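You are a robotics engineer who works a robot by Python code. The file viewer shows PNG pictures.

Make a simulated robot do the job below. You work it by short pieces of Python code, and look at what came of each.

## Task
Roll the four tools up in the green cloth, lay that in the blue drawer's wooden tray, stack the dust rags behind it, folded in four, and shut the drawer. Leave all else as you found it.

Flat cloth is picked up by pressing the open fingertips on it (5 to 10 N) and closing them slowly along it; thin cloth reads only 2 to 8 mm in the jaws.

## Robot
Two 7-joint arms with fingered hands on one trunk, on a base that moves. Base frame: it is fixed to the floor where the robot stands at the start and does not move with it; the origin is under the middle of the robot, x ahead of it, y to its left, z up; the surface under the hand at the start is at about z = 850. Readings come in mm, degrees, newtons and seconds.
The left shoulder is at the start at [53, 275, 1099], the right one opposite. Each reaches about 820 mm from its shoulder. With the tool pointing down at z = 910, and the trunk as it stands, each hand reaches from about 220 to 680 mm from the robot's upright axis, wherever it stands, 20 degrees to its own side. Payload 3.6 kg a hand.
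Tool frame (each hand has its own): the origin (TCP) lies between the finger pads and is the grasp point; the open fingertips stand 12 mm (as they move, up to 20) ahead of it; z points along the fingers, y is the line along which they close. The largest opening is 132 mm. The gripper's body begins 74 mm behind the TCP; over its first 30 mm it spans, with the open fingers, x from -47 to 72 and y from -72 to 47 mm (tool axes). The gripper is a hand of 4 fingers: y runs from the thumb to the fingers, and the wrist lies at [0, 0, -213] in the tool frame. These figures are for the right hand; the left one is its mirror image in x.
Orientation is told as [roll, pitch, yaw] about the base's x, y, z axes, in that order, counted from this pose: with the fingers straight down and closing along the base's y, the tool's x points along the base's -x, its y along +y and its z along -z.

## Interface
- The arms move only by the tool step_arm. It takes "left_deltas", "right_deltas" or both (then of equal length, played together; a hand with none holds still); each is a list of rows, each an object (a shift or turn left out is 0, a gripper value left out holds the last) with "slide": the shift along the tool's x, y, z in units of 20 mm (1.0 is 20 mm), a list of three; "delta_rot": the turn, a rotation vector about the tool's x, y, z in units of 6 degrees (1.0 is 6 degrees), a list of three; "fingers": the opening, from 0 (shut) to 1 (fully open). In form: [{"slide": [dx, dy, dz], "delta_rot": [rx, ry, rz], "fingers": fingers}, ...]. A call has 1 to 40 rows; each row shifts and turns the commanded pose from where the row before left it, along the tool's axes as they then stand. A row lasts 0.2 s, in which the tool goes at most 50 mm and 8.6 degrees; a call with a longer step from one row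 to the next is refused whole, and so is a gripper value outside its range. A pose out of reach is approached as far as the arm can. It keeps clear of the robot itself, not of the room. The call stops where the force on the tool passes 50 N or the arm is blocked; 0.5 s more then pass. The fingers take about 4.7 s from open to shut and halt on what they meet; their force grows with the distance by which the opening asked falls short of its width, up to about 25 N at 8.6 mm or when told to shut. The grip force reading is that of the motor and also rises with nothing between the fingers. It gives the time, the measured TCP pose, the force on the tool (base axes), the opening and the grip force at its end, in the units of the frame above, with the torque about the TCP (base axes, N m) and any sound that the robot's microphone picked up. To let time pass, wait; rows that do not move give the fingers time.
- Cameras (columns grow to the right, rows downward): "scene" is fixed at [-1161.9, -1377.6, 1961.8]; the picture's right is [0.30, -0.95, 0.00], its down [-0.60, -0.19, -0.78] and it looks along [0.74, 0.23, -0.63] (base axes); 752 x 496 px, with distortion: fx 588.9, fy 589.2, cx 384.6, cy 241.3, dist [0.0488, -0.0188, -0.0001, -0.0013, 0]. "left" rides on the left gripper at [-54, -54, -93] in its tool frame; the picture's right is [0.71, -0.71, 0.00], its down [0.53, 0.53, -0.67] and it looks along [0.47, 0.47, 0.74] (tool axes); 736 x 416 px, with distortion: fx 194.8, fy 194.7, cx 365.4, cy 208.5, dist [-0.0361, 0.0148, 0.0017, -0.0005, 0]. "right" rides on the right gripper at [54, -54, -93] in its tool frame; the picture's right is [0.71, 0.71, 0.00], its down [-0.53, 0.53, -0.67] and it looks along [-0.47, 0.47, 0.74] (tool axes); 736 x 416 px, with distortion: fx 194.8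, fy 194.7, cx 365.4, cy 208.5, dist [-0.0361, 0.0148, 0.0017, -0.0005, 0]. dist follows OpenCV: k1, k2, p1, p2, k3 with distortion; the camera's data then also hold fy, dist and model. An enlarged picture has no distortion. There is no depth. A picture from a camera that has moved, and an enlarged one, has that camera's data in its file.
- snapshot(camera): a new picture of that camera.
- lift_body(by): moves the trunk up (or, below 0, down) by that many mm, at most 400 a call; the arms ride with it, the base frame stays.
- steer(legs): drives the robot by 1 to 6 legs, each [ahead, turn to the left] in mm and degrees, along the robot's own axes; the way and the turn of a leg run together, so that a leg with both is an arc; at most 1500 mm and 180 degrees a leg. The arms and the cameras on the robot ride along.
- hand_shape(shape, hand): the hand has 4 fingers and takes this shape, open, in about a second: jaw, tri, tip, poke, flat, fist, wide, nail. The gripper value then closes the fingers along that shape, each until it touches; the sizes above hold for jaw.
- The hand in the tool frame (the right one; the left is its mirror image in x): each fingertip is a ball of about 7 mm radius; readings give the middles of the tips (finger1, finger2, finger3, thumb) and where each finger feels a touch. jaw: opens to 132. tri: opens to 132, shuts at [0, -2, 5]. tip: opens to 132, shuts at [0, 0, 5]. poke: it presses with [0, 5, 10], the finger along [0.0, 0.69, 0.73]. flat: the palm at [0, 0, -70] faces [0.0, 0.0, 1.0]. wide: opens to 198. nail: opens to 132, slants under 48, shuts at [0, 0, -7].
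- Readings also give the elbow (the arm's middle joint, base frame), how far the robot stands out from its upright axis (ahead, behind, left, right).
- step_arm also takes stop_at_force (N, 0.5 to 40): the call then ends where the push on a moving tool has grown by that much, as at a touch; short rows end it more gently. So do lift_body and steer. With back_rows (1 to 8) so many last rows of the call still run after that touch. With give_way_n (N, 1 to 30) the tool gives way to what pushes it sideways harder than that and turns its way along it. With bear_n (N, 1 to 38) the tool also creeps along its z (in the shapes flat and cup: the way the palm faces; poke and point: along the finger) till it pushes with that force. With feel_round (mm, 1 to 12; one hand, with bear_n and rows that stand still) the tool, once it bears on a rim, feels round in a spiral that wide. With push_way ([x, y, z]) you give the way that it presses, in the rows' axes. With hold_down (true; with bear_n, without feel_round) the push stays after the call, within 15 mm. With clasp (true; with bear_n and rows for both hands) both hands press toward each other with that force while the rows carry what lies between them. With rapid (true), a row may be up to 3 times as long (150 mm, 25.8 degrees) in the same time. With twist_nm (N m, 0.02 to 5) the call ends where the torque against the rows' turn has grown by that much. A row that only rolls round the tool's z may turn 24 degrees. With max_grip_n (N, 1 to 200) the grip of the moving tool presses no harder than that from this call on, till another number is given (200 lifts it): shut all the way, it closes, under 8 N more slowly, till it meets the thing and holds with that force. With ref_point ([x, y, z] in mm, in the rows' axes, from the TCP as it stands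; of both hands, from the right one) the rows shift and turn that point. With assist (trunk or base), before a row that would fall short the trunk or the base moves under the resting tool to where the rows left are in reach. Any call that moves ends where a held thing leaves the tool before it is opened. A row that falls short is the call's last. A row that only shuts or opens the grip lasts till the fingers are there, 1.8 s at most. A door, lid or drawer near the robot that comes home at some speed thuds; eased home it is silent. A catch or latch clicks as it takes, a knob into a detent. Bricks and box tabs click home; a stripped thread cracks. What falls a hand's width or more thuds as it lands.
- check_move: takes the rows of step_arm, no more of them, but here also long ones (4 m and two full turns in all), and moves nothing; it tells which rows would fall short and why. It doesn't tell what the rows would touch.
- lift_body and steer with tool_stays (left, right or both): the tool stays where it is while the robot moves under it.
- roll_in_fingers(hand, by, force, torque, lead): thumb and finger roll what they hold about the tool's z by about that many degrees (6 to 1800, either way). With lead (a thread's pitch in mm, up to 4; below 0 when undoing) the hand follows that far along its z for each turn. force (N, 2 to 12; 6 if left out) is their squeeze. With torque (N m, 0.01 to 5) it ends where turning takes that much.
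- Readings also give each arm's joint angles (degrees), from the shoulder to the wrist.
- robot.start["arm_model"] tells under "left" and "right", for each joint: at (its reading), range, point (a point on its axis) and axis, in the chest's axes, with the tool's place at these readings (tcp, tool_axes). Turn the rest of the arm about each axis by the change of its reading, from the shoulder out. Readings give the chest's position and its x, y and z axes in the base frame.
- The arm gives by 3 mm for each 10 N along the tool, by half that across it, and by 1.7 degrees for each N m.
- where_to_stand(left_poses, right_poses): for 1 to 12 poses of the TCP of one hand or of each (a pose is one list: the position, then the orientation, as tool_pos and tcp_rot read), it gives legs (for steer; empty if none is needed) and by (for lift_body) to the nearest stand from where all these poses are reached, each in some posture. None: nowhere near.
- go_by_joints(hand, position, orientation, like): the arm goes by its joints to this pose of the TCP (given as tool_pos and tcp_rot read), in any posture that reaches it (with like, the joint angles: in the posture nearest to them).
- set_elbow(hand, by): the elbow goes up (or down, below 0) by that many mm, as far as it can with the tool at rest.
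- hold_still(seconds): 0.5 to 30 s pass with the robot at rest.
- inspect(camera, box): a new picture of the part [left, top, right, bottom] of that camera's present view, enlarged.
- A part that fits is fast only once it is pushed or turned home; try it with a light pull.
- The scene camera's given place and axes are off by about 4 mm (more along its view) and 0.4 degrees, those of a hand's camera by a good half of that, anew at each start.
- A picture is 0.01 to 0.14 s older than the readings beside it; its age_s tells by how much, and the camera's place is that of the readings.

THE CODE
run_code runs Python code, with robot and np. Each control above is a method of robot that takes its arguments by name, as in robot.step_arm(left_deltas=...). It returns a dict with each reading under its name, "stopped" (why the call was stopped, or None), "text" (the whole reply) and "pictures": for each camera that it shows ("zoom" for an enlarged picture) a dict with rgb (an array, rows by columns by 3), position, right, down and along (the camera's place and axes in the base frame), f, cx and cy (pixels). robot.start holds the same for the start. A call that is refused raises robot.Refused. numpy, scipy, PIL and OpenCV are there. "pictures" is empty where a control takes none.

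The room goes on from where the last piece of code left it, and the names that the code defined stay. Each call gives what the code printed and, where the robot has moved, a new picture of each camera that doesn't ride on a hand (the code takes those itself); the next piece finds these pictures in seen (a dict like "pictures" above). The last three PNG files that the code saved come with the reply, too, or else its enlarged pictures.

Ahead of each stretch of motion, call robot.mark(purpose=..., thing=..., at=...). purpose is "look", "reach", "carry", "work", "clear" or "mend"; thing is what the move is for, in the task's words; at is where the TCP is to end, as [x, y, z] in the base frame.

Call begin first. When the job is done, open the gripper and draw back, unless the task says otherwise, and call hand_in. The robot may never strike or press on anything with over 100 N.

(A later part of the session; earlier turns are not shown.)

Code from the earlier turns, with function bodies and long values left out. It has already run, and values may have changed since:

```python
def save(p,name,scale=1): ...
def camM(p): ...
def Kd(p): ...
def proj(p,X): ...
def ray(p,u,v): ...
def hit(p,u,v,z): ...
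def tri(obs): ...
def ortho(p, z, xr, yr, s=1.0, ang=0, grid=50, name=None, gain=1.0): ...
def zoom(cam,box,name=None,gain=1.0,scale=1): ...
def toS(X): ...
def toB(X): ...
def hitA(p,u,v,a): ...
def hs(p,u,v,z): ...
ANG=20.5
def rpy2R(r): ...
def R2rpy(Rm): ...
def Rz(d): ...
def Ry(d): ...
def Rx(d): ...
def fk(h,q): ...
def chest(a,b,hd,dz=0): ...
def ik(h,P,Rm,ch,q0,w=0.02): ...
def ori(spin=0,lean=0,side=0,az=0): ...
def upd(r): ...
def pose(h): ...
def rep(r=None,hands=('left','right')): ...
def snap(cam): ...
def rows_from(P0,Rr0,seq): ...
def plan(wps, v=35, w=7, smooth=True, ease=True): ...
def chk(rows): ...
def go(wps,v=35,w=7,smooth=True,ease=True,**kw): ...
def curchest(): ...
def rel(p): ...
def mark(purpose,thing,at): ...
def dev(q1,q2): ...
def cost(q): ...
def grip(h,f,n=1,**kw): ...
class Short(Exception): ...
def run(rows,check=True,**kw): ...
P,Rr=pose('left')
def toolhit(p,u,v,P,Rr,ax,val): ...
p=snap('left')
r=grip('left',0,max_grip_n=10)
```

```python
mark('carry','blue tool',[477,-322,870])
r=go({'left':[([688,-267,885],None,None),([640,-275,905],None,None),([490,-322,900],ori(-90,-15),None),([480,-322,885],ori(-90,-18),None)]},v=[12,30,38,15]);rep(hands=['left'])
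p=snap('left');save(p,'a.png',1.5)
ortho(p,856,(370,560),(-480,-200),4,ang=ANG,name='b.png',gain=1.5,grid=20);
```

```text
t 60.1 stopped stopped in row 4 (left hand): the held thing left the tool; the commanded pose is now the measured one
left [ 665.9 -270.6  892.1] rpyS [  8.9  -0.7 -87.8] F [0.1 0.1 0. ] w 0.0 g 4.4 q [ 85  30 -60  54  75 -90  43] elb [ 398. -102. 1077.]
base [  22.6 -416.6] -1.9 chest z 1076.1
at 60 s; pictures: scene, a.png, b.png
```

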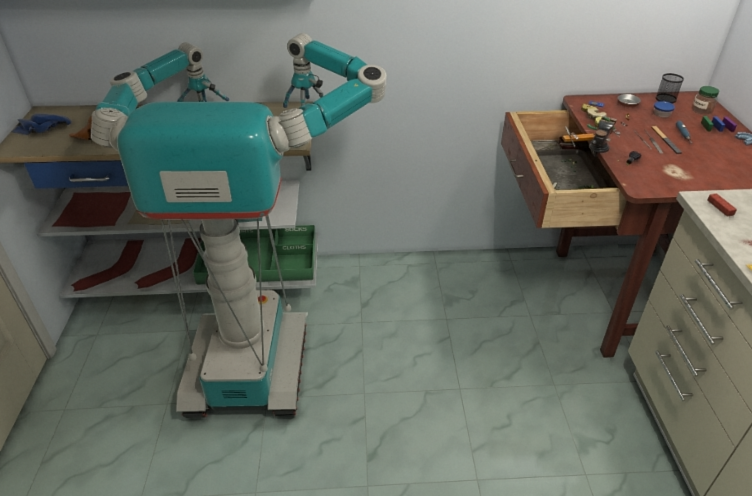

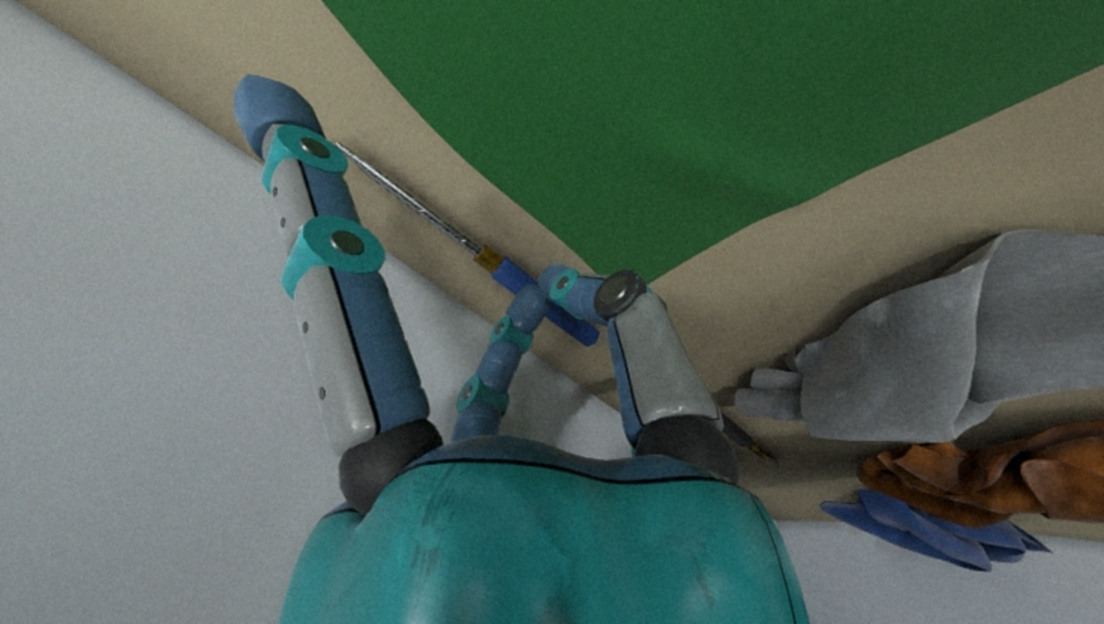

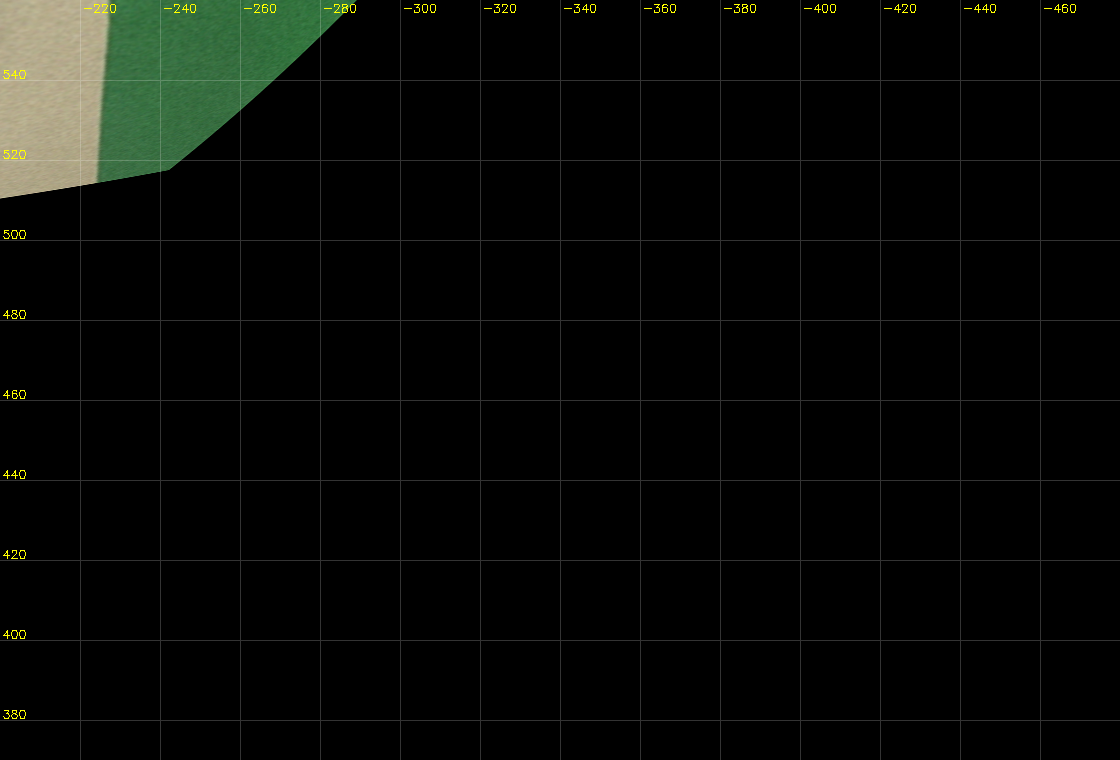

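```python
mark('mend','blue tool',[697,-262,862])
p=snap('left')
print([hs(p,u/1.5,v/1.5,855) for u,v in [(594,338),(499,268),(340,145)]])
r=go({'left':[([660,-264,905],ori(-134,0),None)]},v=20,w=8)
r=upd(robot.hand_shape(shape='jaw',hand='left'))
r=grip('left',44)
r=go({'left':[([685,-262,895],None,44)]},v=6);rep(hands=['left']);print(r['left_fingertips'])
p=snap('left');save(p,'a.png',1.5)
ortho(p,855,(600,780),(-400,-150),4,ang=ANG,name='b.png',gain=1.5,grid=20);
```

```text
[array([ 694.6, -201.7,  855. ]), array([ 700.1, -280.9,  855. ]), array([ 703.1, -366.6,  855. ])]
Traceback (most recent call last):
  File "code26", line 8, in <module>
    r=go({'left':[([685,-262,895],None,44)]},v=6);rep(hands=['left']);print(r['left_fingertips'])
  File "code11", line 47, in go
    def go(wps,v=35,w=7,smooth=True,ease=True,**kw): return run(plan(wps,v,w,smooth,ease),**kw)
                                                            ~~~^^^^^^^^^^^^^^^^^^^^^^^^^^^^^^^^
  File "code21", line 9, in run
    if 'every row is in reach' not in t or 'fall short' in t: raise Short(t)
                                                              ^^^^^^^^^^^^^^
Short: left hand would fall short: row 5 (row 5: the arm is stretched; short by 4.0 mm and 0.0 degrees; the last pose is in reach with the trunk moved by -100.0 mm; with assist the robot looks for a place from which the rows are in reach)
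left fingertips at the last pose, as now bent (base frame): [[722.0, -32.0, 890.0], [759.0, -17.0, 889.0], [744.0, 20.0, 890.0], [706.0, 6.0, 890.0]]
at 65 s; pictures: scene
```

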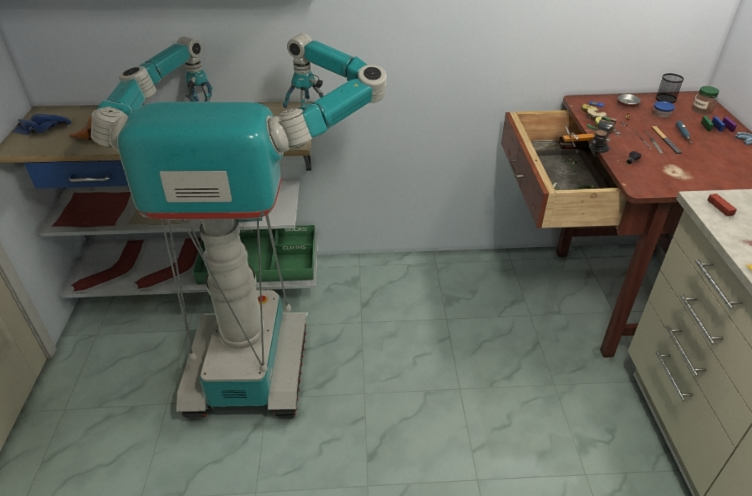

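```python
r=upd(robot.steer(legs=[[35,0]]));rep();print(r['left_fingertips'])
p=snap('left');save(p,'a.png',1.5)
ortho(p,855,(600,780),(-400,-150),4,ang=ANG,name='b.png',gain=1.5,grid=20);
```

```text
t 66.5 stopped None
left [ 694.1 -265.3  906. ] rpyS [   0.1   -0.1 -134. ] F [0.2 0.2 0.1] w 43.2 g 0.1 q [ 90  25 -60  38  80 -96 -12] elb [ 436. -137. 1093.]
right [ 446.6 -701.9 1002.9] rpyS [ 0.   0.  -2.5] F [0.  0.6 0.5] w 132.1 g 0.0 q [  83   73  -53  116  106 -103  -25] elb [ 292. -937. 1146.]
base [  55.7 -417.3] -2.1 chest z 1076.0
[[-28.4, -0.1, 4.8], [-0.7, 29.2, 5.2], [29.1, 0.6, 5.3], [-0.3, -29.6, 4.6]]
at 67 s; pictures: scene, a.png, b.png
```

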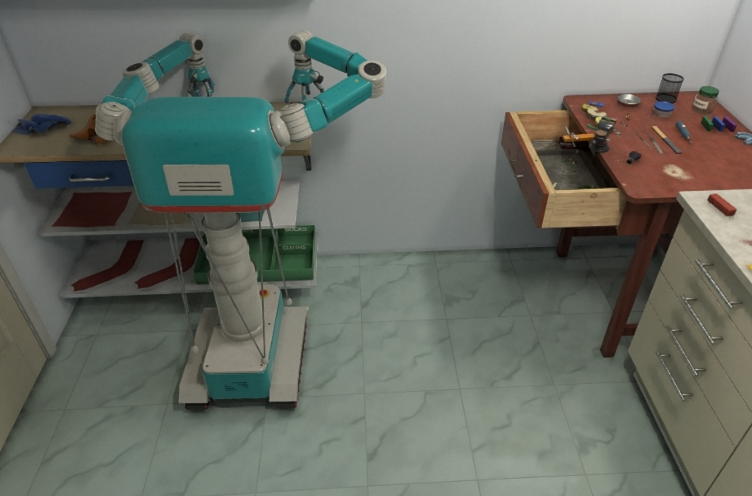

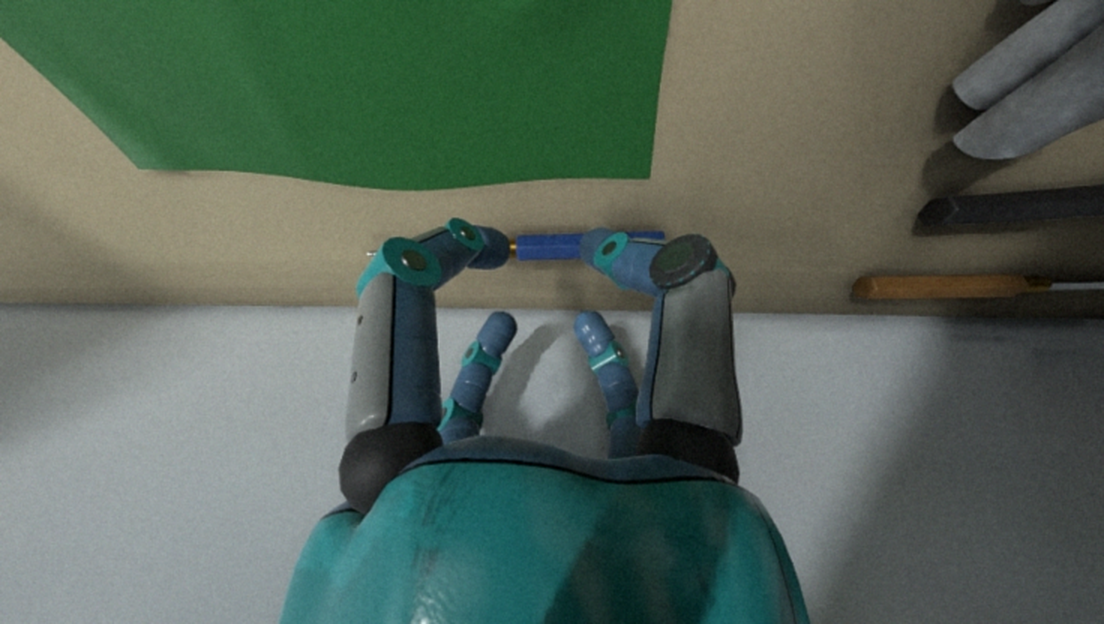

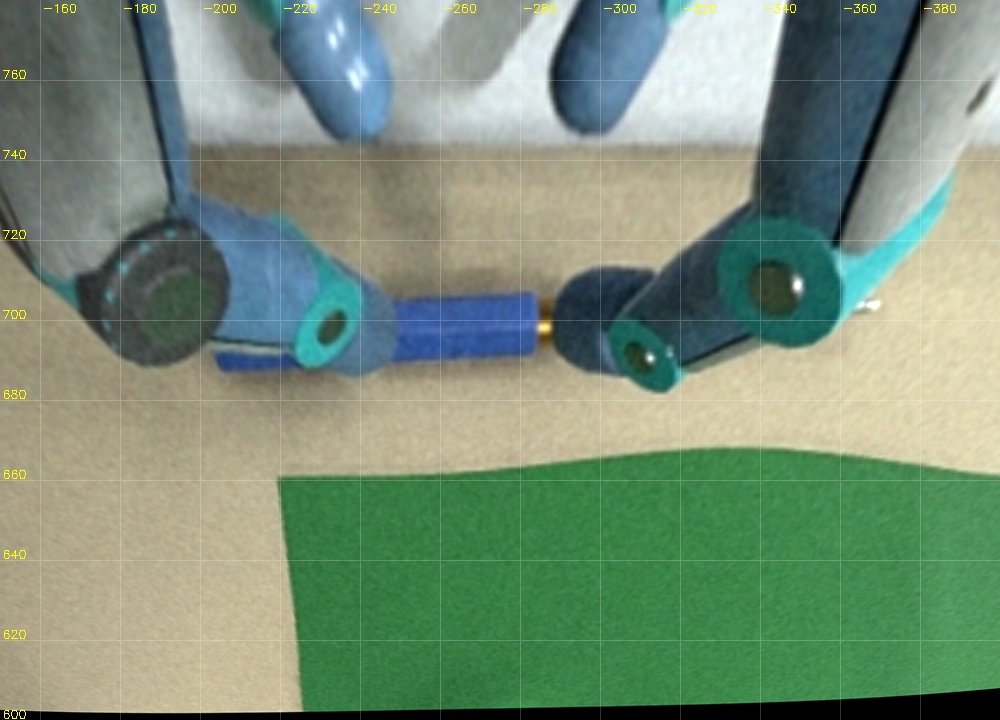

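```python
r=go({'left':[([698,-261,870],ori(-132),None)]},v=14)
r=go({'left':[([698,-261,859],None,None)]},v=4,ease=False,stop_at_force=3);rep(hands=['left'])
r=grip('left',0,max_grip_n=10);rep(hands=['left']);print(r['left_fingertips'])
```

```text
t 69.2 stopped stopped in row 3 (left hand): the force on the tool changed by as much as was asked; the commanded pose now lies on the row's line, as far along as the tool got
left [ 698.8 -261.2  861.9] rpyS [  -0.1   -0.1 -132.3] F [-0.4 -0.4  0.9] w 43.2 g 0.0 q [ 86  23 -60  35  78 -92 -13] elb [ 435. -143. 1071.]
base [  55.5 -417.3] -2.1 chest z 1076.0
left_touch [None, None, [28.5, 0.5, 12.9], None]
t 70.9 stopped None
left [ 698.9 -261.   861.8] rpyS [  -0.1   -0.2 -132.2] F [0.4 0.2 1.8] w 21.2 g 10.2 q [ 86  23 -60  35  78 -92 -13] elb [ 435. -143. 1071.]
base [  55.5 -417.3] -2.1 chest z 1076.0
left_touch [[-13.3, 3.7, 6.3], [-2.4, 12.9, 7.1], [12.7, -2.8, 6.3], [2.9, -13.7, 5.2]]
[[-15.9, -0.4, 3.9], [0.2, 16.1, 3.8], [15.6, -0.5, 5.1], [0.3, -16.2, 5.5]]
at 71 s; pictures: scene
```

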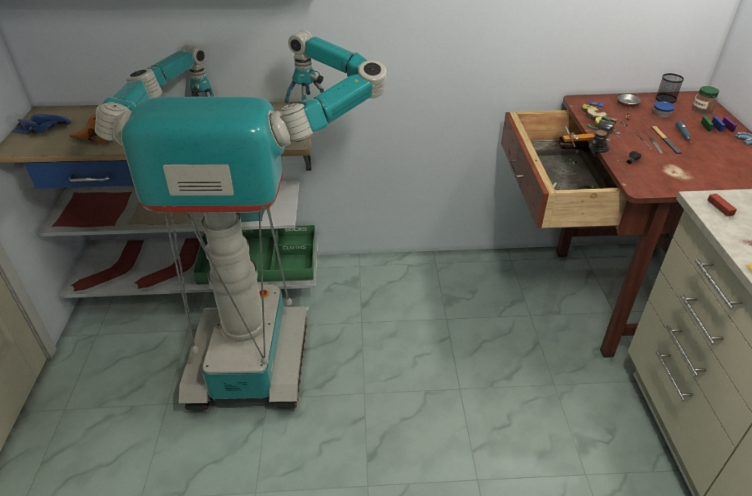

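```python
mark('carry','blue tool',[477,-314,872])
r=go({'left':[([690,-262,885],None,None),([640,-275,905],None,None),([500,-314,902],ori(-135,-10),None),([482,-314,888],ori(-135,-15),None)]},v=[12,30,38,15]);rep(hands=['left'])
p=snap('left');save(p,'a.png',1.5)
ortho(p,856,(370,560),(-480,-200),4,ang=ANG,name='b.png',gain=1.5,grid=20);
```

```text
t 73.6 stopped None
left [ 482.3 -314.6  887.1] rpyS [ -10.7  -10.2 -133.7] F [-0.2 -0.2  0.3] w 20.2 g 10.0 q [  80   39  -62   95   99 -102   30] elb [ 421.  -51. 1062.]
base [  55.4 -417.3] -2.1 chest z 1076.3
left_touch [[-12.6, 2.9, 8.0], [-2.9, 12.8, 9.2], [11.9, -3.2, 8.8], [1.9, -11.3, 5.9]]
at 74 s; pictures: scene, a.png, b.png
```

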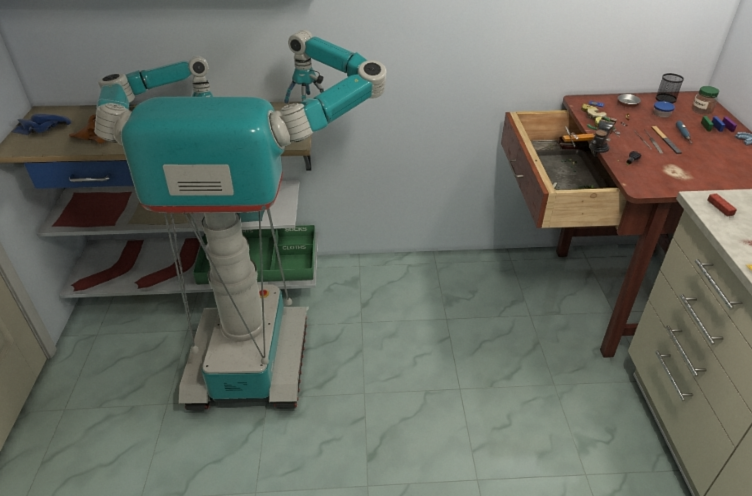

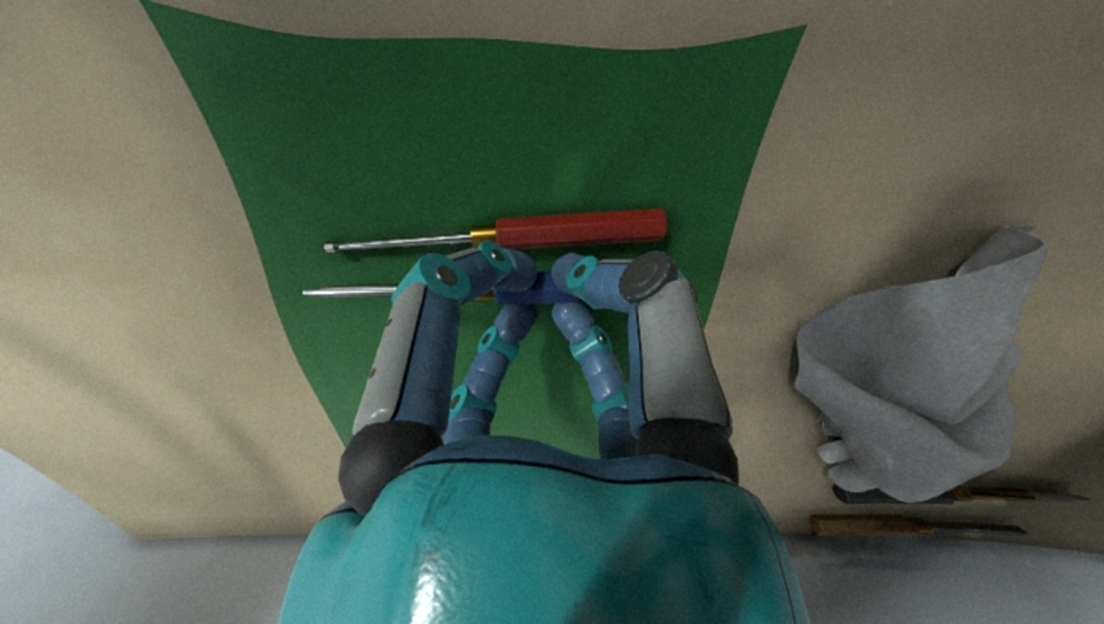

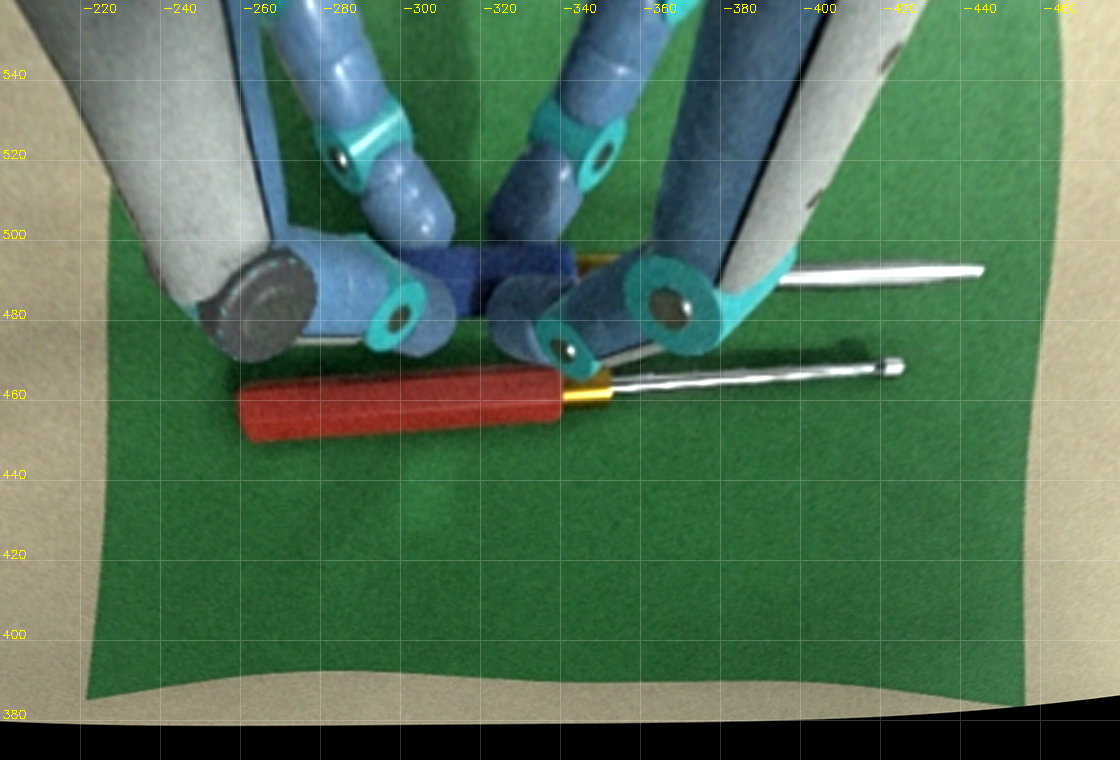

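```python
r=go({'left':[([478.5,-314,872.5],ori(-133,-15),None)]},v=7)
mark('clear','blue tool',[478,-314,900])
r=grip('left',36)
r=go({'left':[([480,-312,905],ori(-135,-8),42)]},v=15,ease=False)
p=snap('left')
ortho(p,856,(370,560),(-480,-200),4,ang=ANG,name='a.png',gain=1.5,grid=20);
mark('reach','black tool',[668,-15,862])
r=go({'left':[([540,-220,945],ori(-135,0),42),([650,-25,930],ori(-137,0),42),([665,-15,905],None,42)]},v=[35,40,20]);rep(hands=['left'])
p=snap('left');save(p,'b.png',1.5)
ortho(p,855,(600,780),(-120,140),4,ang=ANG,name='c.png',gain=1.8,grid=20);
```

```text
t 80.0 stopped None
left [664.7 -15.2 905.5] rpyS [  -0.2    0.3 -137.1] F [-0.6 -0.1  0.5] w 41.8 g 0.0 q [ 78  57 -59  56  85 -96 -31] elb [ 380.   37. 1091.]
base [  55.4 -417.3] -2.1 chest z 1074.8
at 80 s; pictures: scene, a.png, b.png, c.png
```

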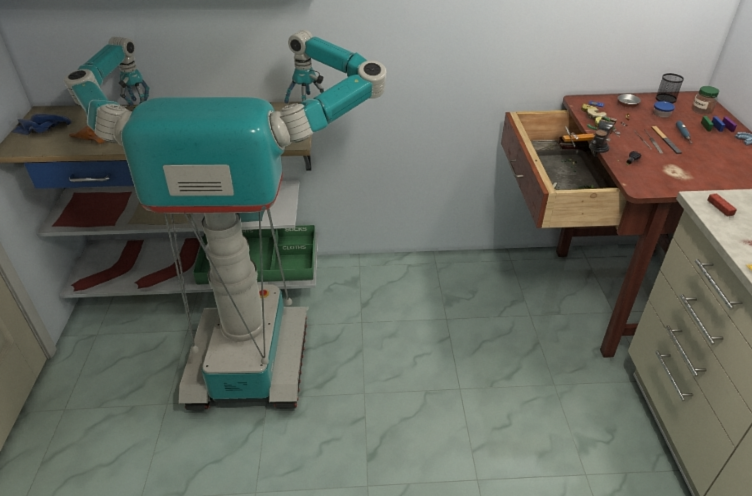

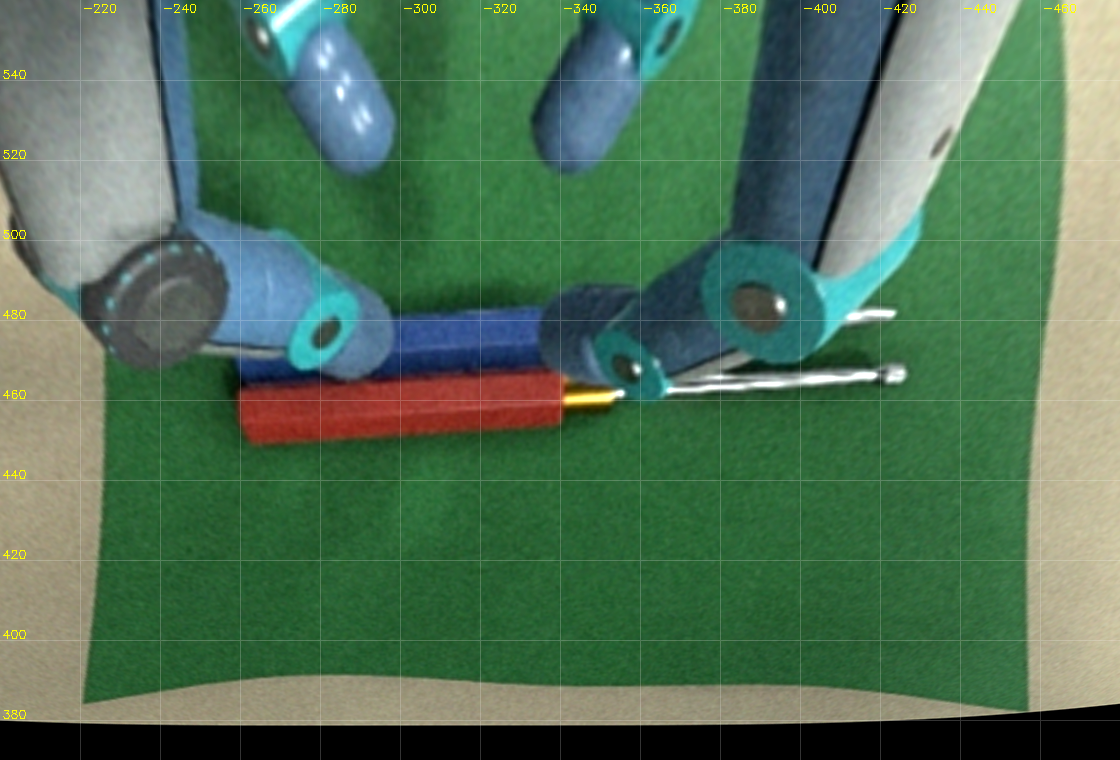

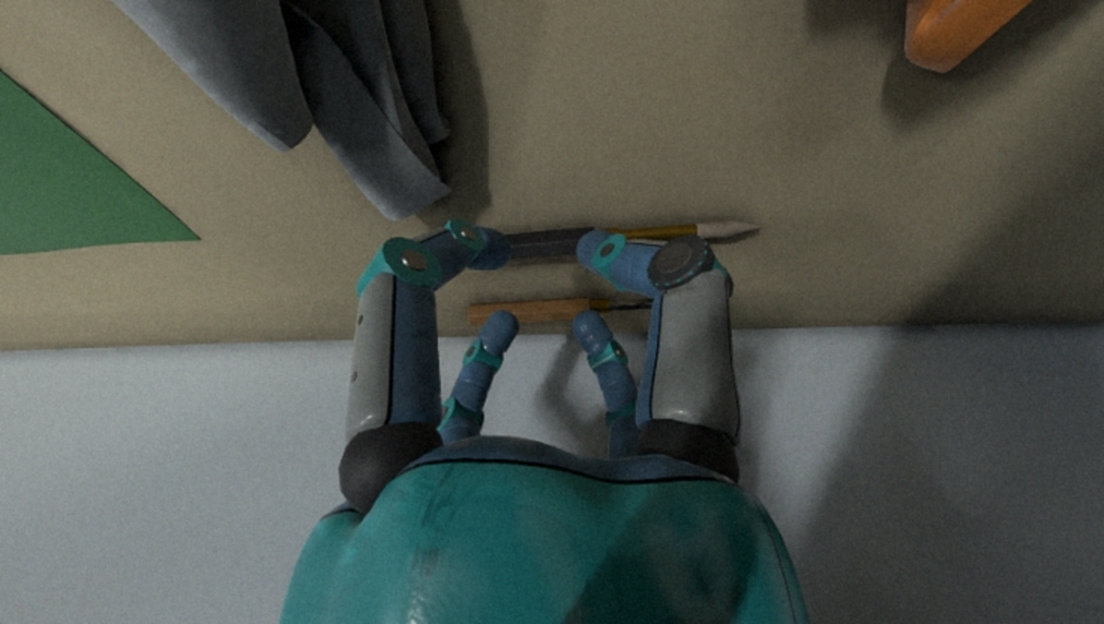

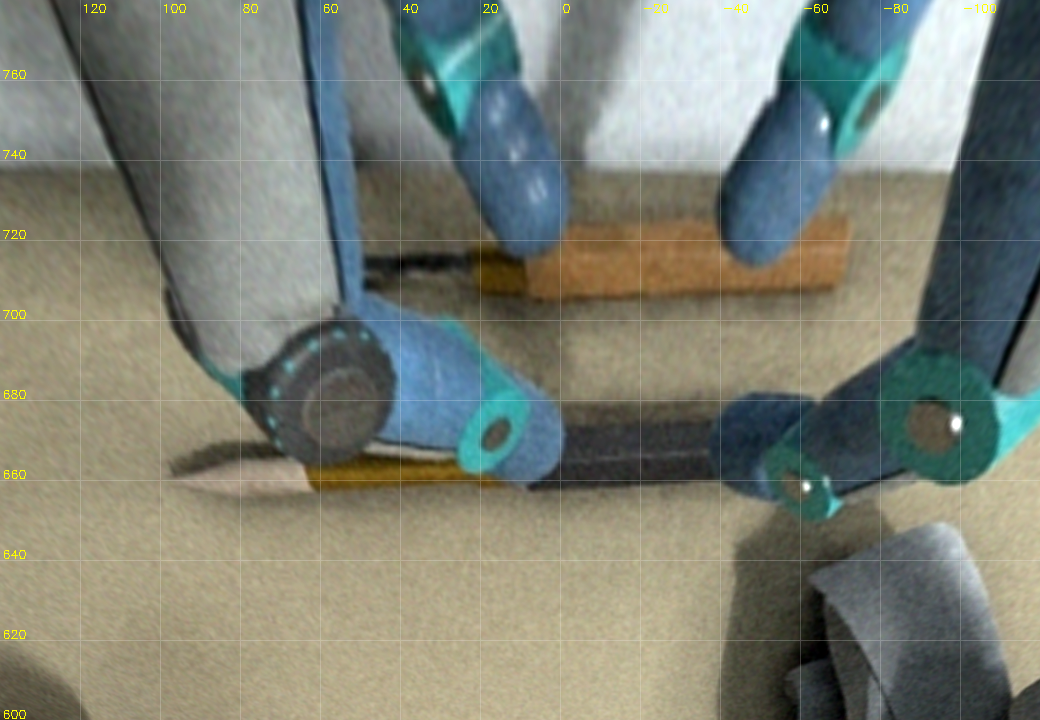

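```python
r=go({'left':[([665.8,-13,870],ori(-132),None)]},v=14)
r=go({'left':[([665.8,-13,859],None,None)]},v=4,ease=False,stop_at_force=3);rep(hands=['left'])
r=grip('left',0,max_grip_n=8);rep(hands=['left']);print(r['left_fingertips'])
mark('carry','black tool',[471,-367,878])
if r['left_gripper_width']>18:
    r=go({'left':[([666,-13,900],None,None),([660,-40,935],None,None),([540,-290,935],ori(-132),None),([474,-367,895],None,None)]},v=[12,25,38,25]);rep(hands=['left'])
p=snap('left')
ortho(p,858,(370,560),(-480,-200),4,ang=ANG,name='a.png',gain=1.5,grid=20);
```

```text
t 82.9 stopped stopped in row 3 (left hand): the force on the tool changed by as much as was asked; the commanded pose now lies on the row's line, as far along as the tool got
left [665.9 -12.9 861.1] rpyS [  -0.2    0.  -132. ] F [ 0.2 -0.1  2. ] w 42.1 g 0.1 q [ 75  56 -61  55  85 -91 -26] elb [ 380.   36. 1073.]
base [  55.5 -417.3] -2.1 chest z 1076.0
left_touch [None, None, [27.6, -1.1, 12.9], None]
t 84.6 stopped None
left [665.7 -13.1 861.2] rpyS [  -0.2   -0.1 -132. ] F [-0.   0.2  1.4] w 20.5 g 8.0 q [ 75  56 -61  55  85 -91 -26] elb [ 380.   36. 1073.]
base [  55.5 -417.3] -2.1 chest z 1076.0
left_touch [[-13.1, 3.0, 6.2], [-2.3, 14.4, 6.1], [15.7, -3.1, 6.1], [2.9, -12.6, 6.3]]
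[[-16.6, 0.0, 4.1], [-1.6, 16.9, 5.1], [17.6, -0.6, 4.5], [0.0, -15.6, 4.8]]
t 88.7 stopped None
left [ 474.9 -367.4  895.8] rpyS [   0.2   -0.3 -131.9] F [-0.3  0.1  0.5] w 19.8 g 8.2 q [ 84  34 -63 103  87 -98  45] elb [ 429.  -83. 1070.]
base [  55.5 -417.3] -2.1 chest z 1074.6
left_touch [[-13.3, 3.7, 9.0], [-3.4, 12.0, 8.3], [14.4, -3.9, 10.0], [2.9, -10.9, 6.6]]
at 89 s; pictures: scene, a.png
```

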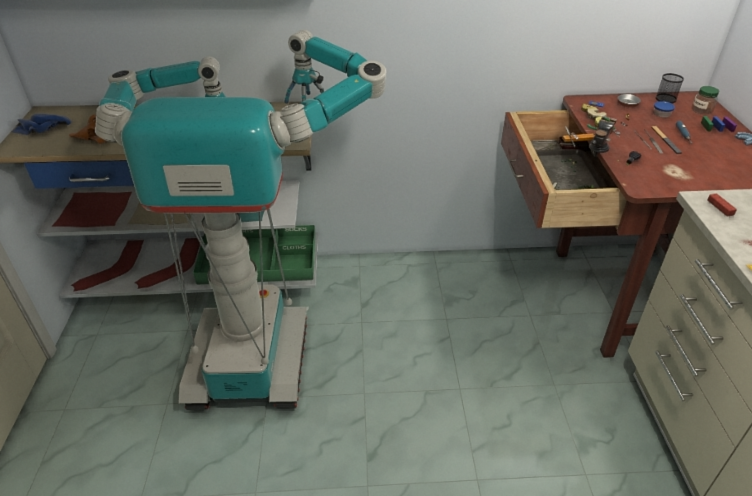

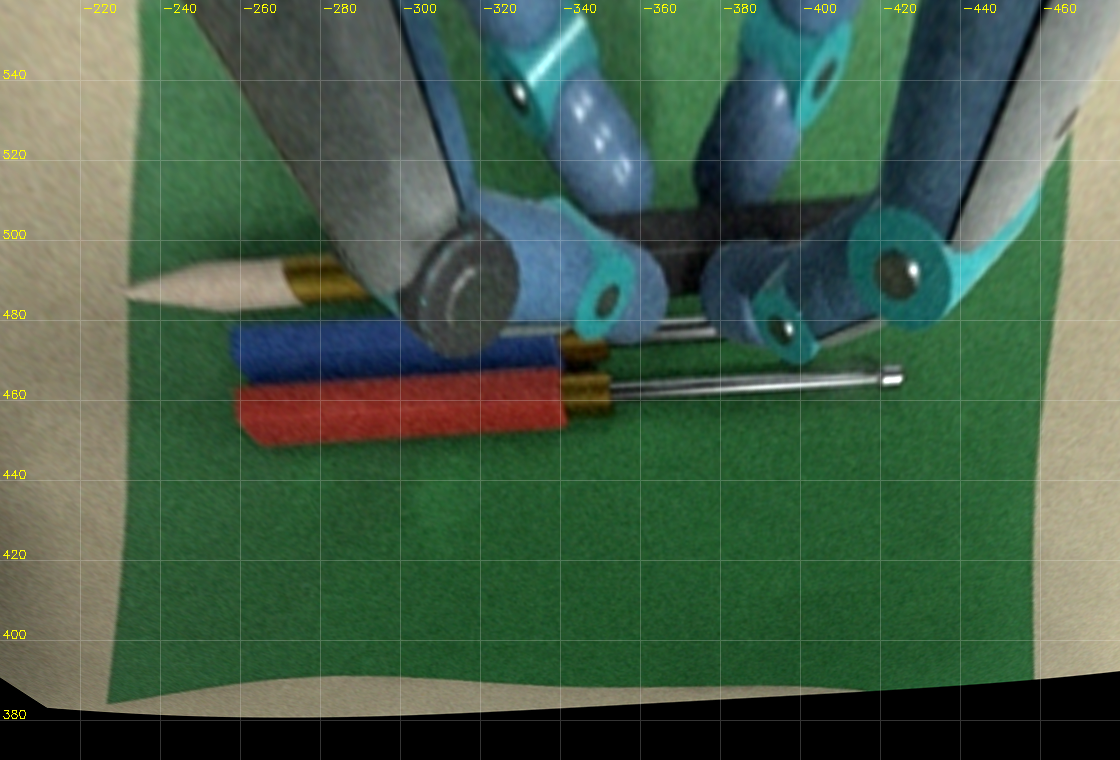

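```python
r=go({'left':[([470.5,-368,875],None,None)]},v=8);rep(hands=['left'])
mark('clear','black tool',[470,-368,905])
r=grip('left',34)
r=go({'left':[([472,-366,908],ori(-135,0),40)]},v=15,ease=False)
p=snap('left')
ortho(p,860,(370,560),(-480,-200),4,ang=ANG,name='a.png',gain=1.5,grid=20);
mark('reach','orange tool',[713,-13,865])
r=go({'left':[([540,-260,945],ori(-135,4),38),([670,-35,935],ori(-134,18),38),([698,-13,895],ori(-133.5,20),38)]},v=[35,40,20]);rep(hands=['left'])
p=snap('left');save(p,'b.png',1.5)
ortho(p,855,(620,780),(-120,140),4,ang=ANG,name='c.png',gain=1.8,grid=20);
```

```text
t 89.9 stopped None
left [ 470.8 -367.8  874.9] rpyS [   0.5    0.  -131.9] F [-0.2 -0.   0.1] w 19.8 g 7.9 q [ 82  33 -65 104  85 -96  46] elb [ 428.  -81. 1058.]
base [  55.5 -417.3] -2.1 chest z 1074.6
left_touch [[-12.6, 4.1, 9.6], [-2.4, 12.2, 7.4], [13.0, -3.6, 9.5], [3.4, -10.7, 5.3]]
t 95.5 stopped None
left [699.8 -14.2 895.8] rpyS [  14.8   13.5 -132. ] F [-0.1 -0.2  0.5] w 37.4 g 0.0 q [ 71  64 -56  71  78 -76 -20] elb [ 351.   74. 1078.]
base [  55.4 -417.3] -2.1 chest z 1075.6
at 95 s; pictures: scene, a.png, b.png, c.png
```

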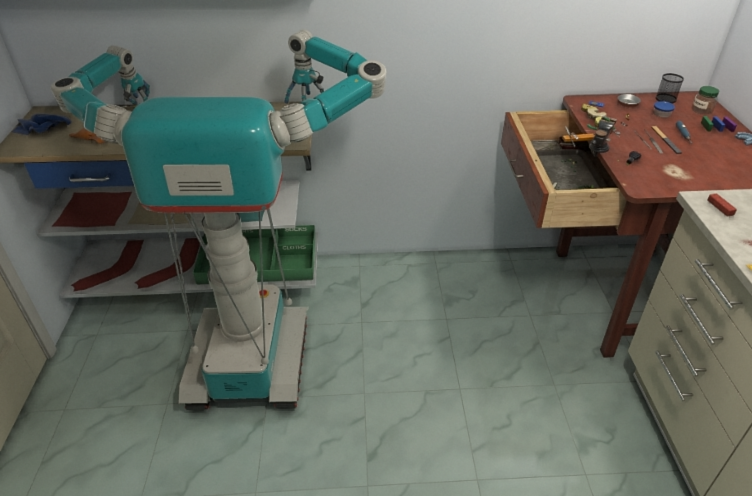

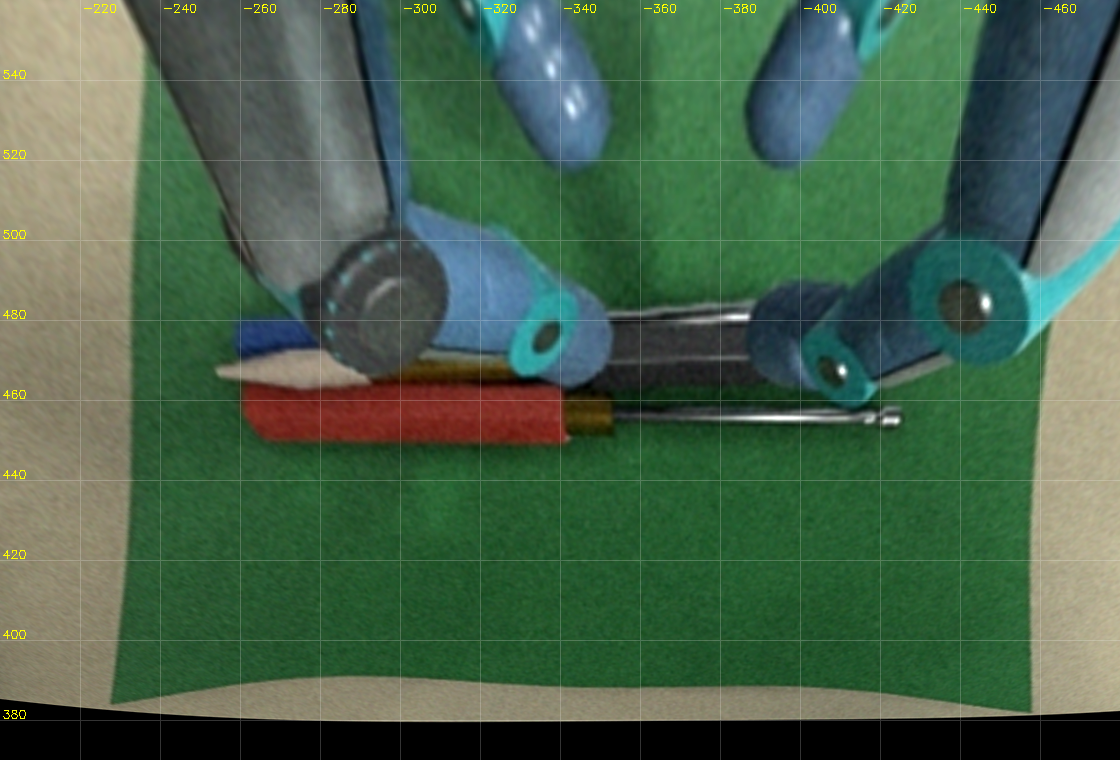

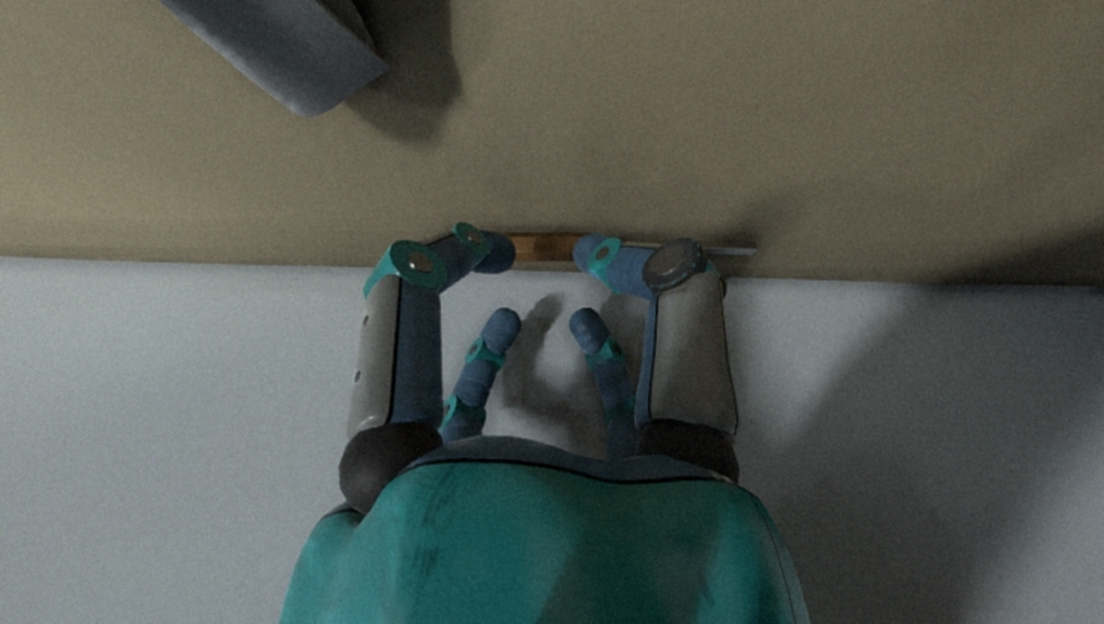

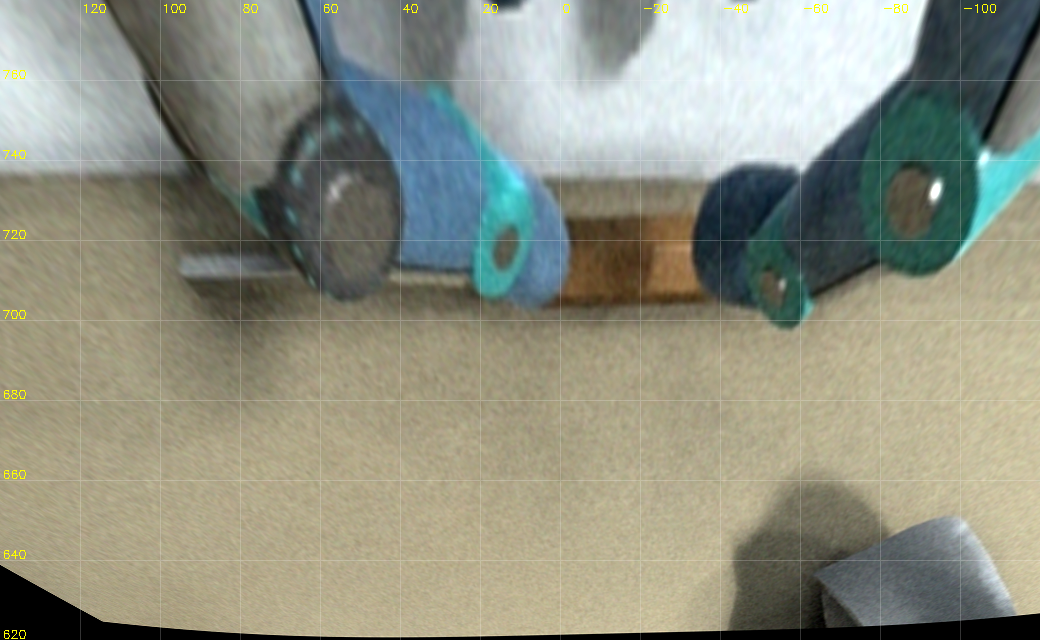

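```python
r=go({'left':[([709.5,-13,878],ori(-133.8,20),37)]},v=10)
r=go({'left':[([711,-13,866],None,None)]},v=4,ease=False,stop_at_force=3);rep(hands=['left'])
p=snap('left');save(p,'a.png',1.5)
```

```text
t 97.9 stopped None
left [711.1 -13.  867.7] rpyS [  14.7   13.9 -132. ] F [-0.4  0.   1.8] w 37.1 g 0.0 q [ 69  61 -57  67  76 -73 -22] elb [ 358.   65. 1064.]
base [  55.5 -417.3] -2.1 chest z 1075.7
left_touch [None, None, None, [-3.7, -27.4, 13.1]]
at 98 s; pictures: scene, a.png
```

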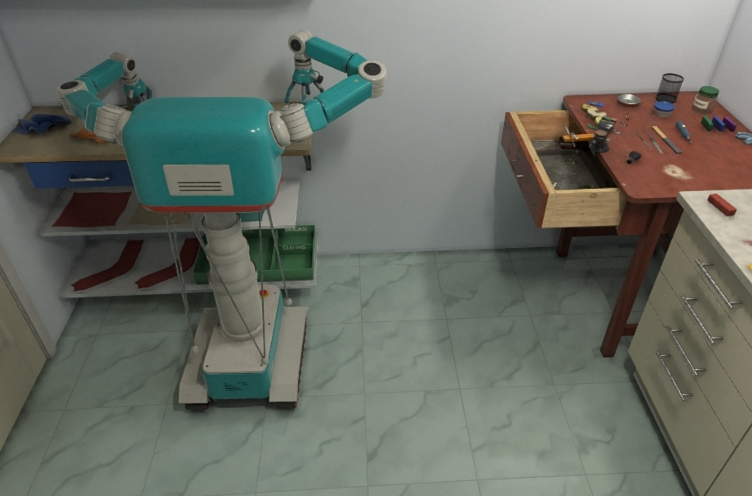

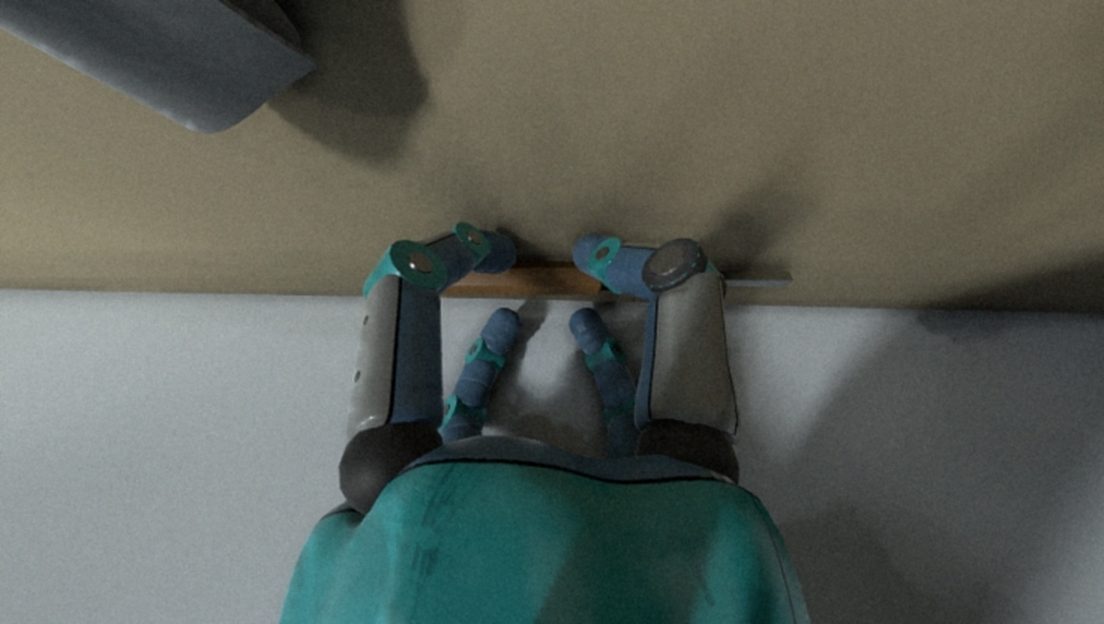

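```python
r=go({'left':[([706,-13,865.2],ori(-133.8,12),33),([700,-13,863.2],ori(-133.8,5),33),([692,-13,861.6],ori(-133.8,0),33)]},v=5,w=3,ease=False,smooth=False);rep(hands=['left'])
r=grip('left',0,max_grip_n=8);rep(hands=['left']);print(r['left_fingertips'])
p=snap('left');save(p,'a.png',1.5)
```

```text
t 99.8 stopped None
left [692.7 -13.8 861.7] rpyS [   0.     0.2 -133.8] F [ 0.9 -0.4  2.6] w 32.8 g 0.1 q [ 78  48 -60  40  82 -91 -36] elb [ 402.   -2. 1072.]
base [  55.4 -417.3] -2.1 chest z 1075.6
left_touch [None, None, [21.3, -3.1, 11.7], [0.9, -25.7, 13.0]]
t 101.1 stopped None
left [691.5 -12.7 861. ] rpyS [  -0.1    0.3 -133.7] F [-0.6  0.7  2.5] w 20.9 g 7.8 q [ 78  49 -60  41  82 -91 -35] elb [ 401.    1. 1072.]
base [  55.5 -417.3] -2.1 chest z 1075.6
left_touch [[-13.0, 2.9, 5.1], [-3.2, 13.0, 4.3], [12.4, -2.7, 4.1], [2.6, -13.8, 6.1]]
[[-16.5, 0.4, 3.8], [0.8, 15.7, 5.1], [15.7, 0.5, 3.3], [0.0, -15.7, 4.9]]
at 101 s; pictures: scene, a.png
```

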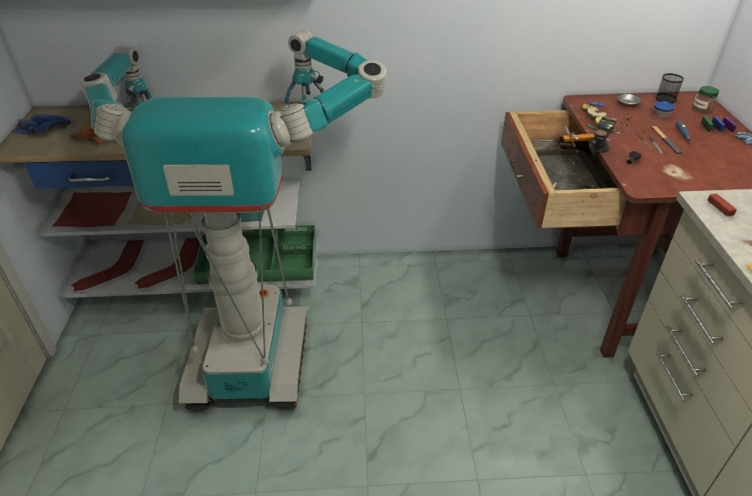

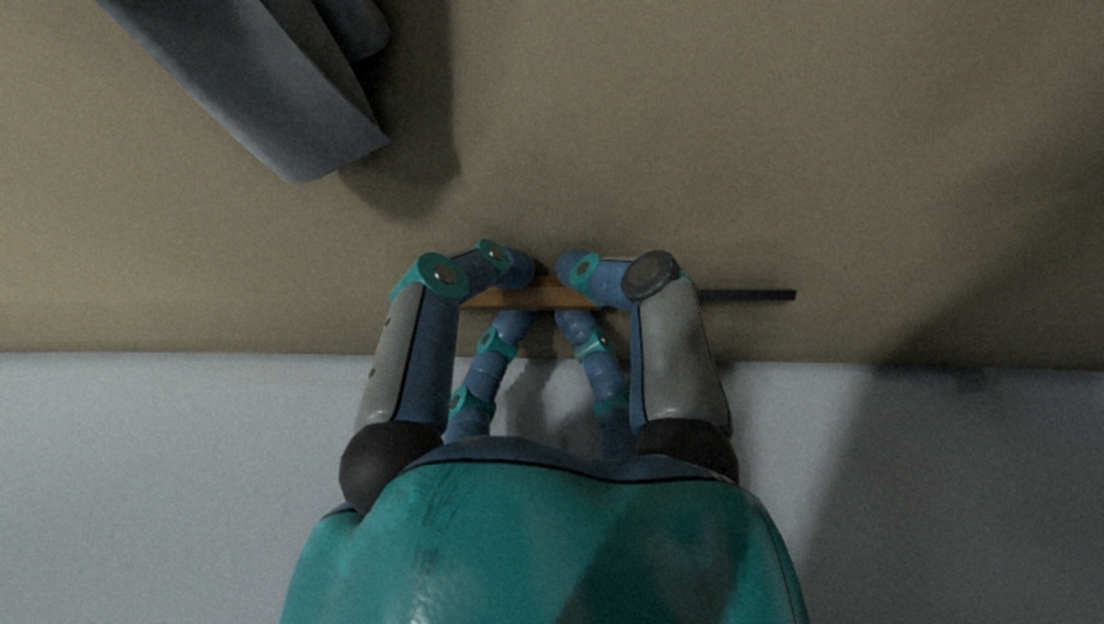

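```python
mark('carry','orange tool',[488,-368,875])
r=go({'left':[([686,-13,895],None,None),([660,-40,935],None,None),([540,-290,935],ori(-131,-6),None),([490,-367,895],ori(-131,-12),None),([489,-368,874],None,None)]},v=[12,25,38,25,8]);rep(hands=['left'])
mark('clear','orange tool',[470,-368,905])
r=grip('left',34)
r=go({'left':[([488,-364,900],ori(-135,-5),40),([470,-300,940],ori(-135,0),60)]},v=[15,25])
p=snap('left');save(p,'b.png',1.5)
ortho(p,858,(370,560),(-480,-200),4,ang=ANG,name='a.png',gain=1.5,grid=20);
```

```text
t 105.4 stopped None
left [ 488.8 -368.3  875.8] rpyS [  -9.    -8.  -130.5] F [ 0.  -0.2  0.3] w 20.5 g 8.1 q [ 83  31 -65  89  96 -98  36] elb [ 431.  -97. 1063.]
base [  55.5 -417.3] -2.1 chest z 1073.9
left_touch [[-13.1, 2.8, 4.6], [-2.8, 13.2, 3.9], [13.1, -3.0, 4.0], [3.6, -12.8, 5.4]]
at 109 s; pictures: scene, b.png, a.png
```

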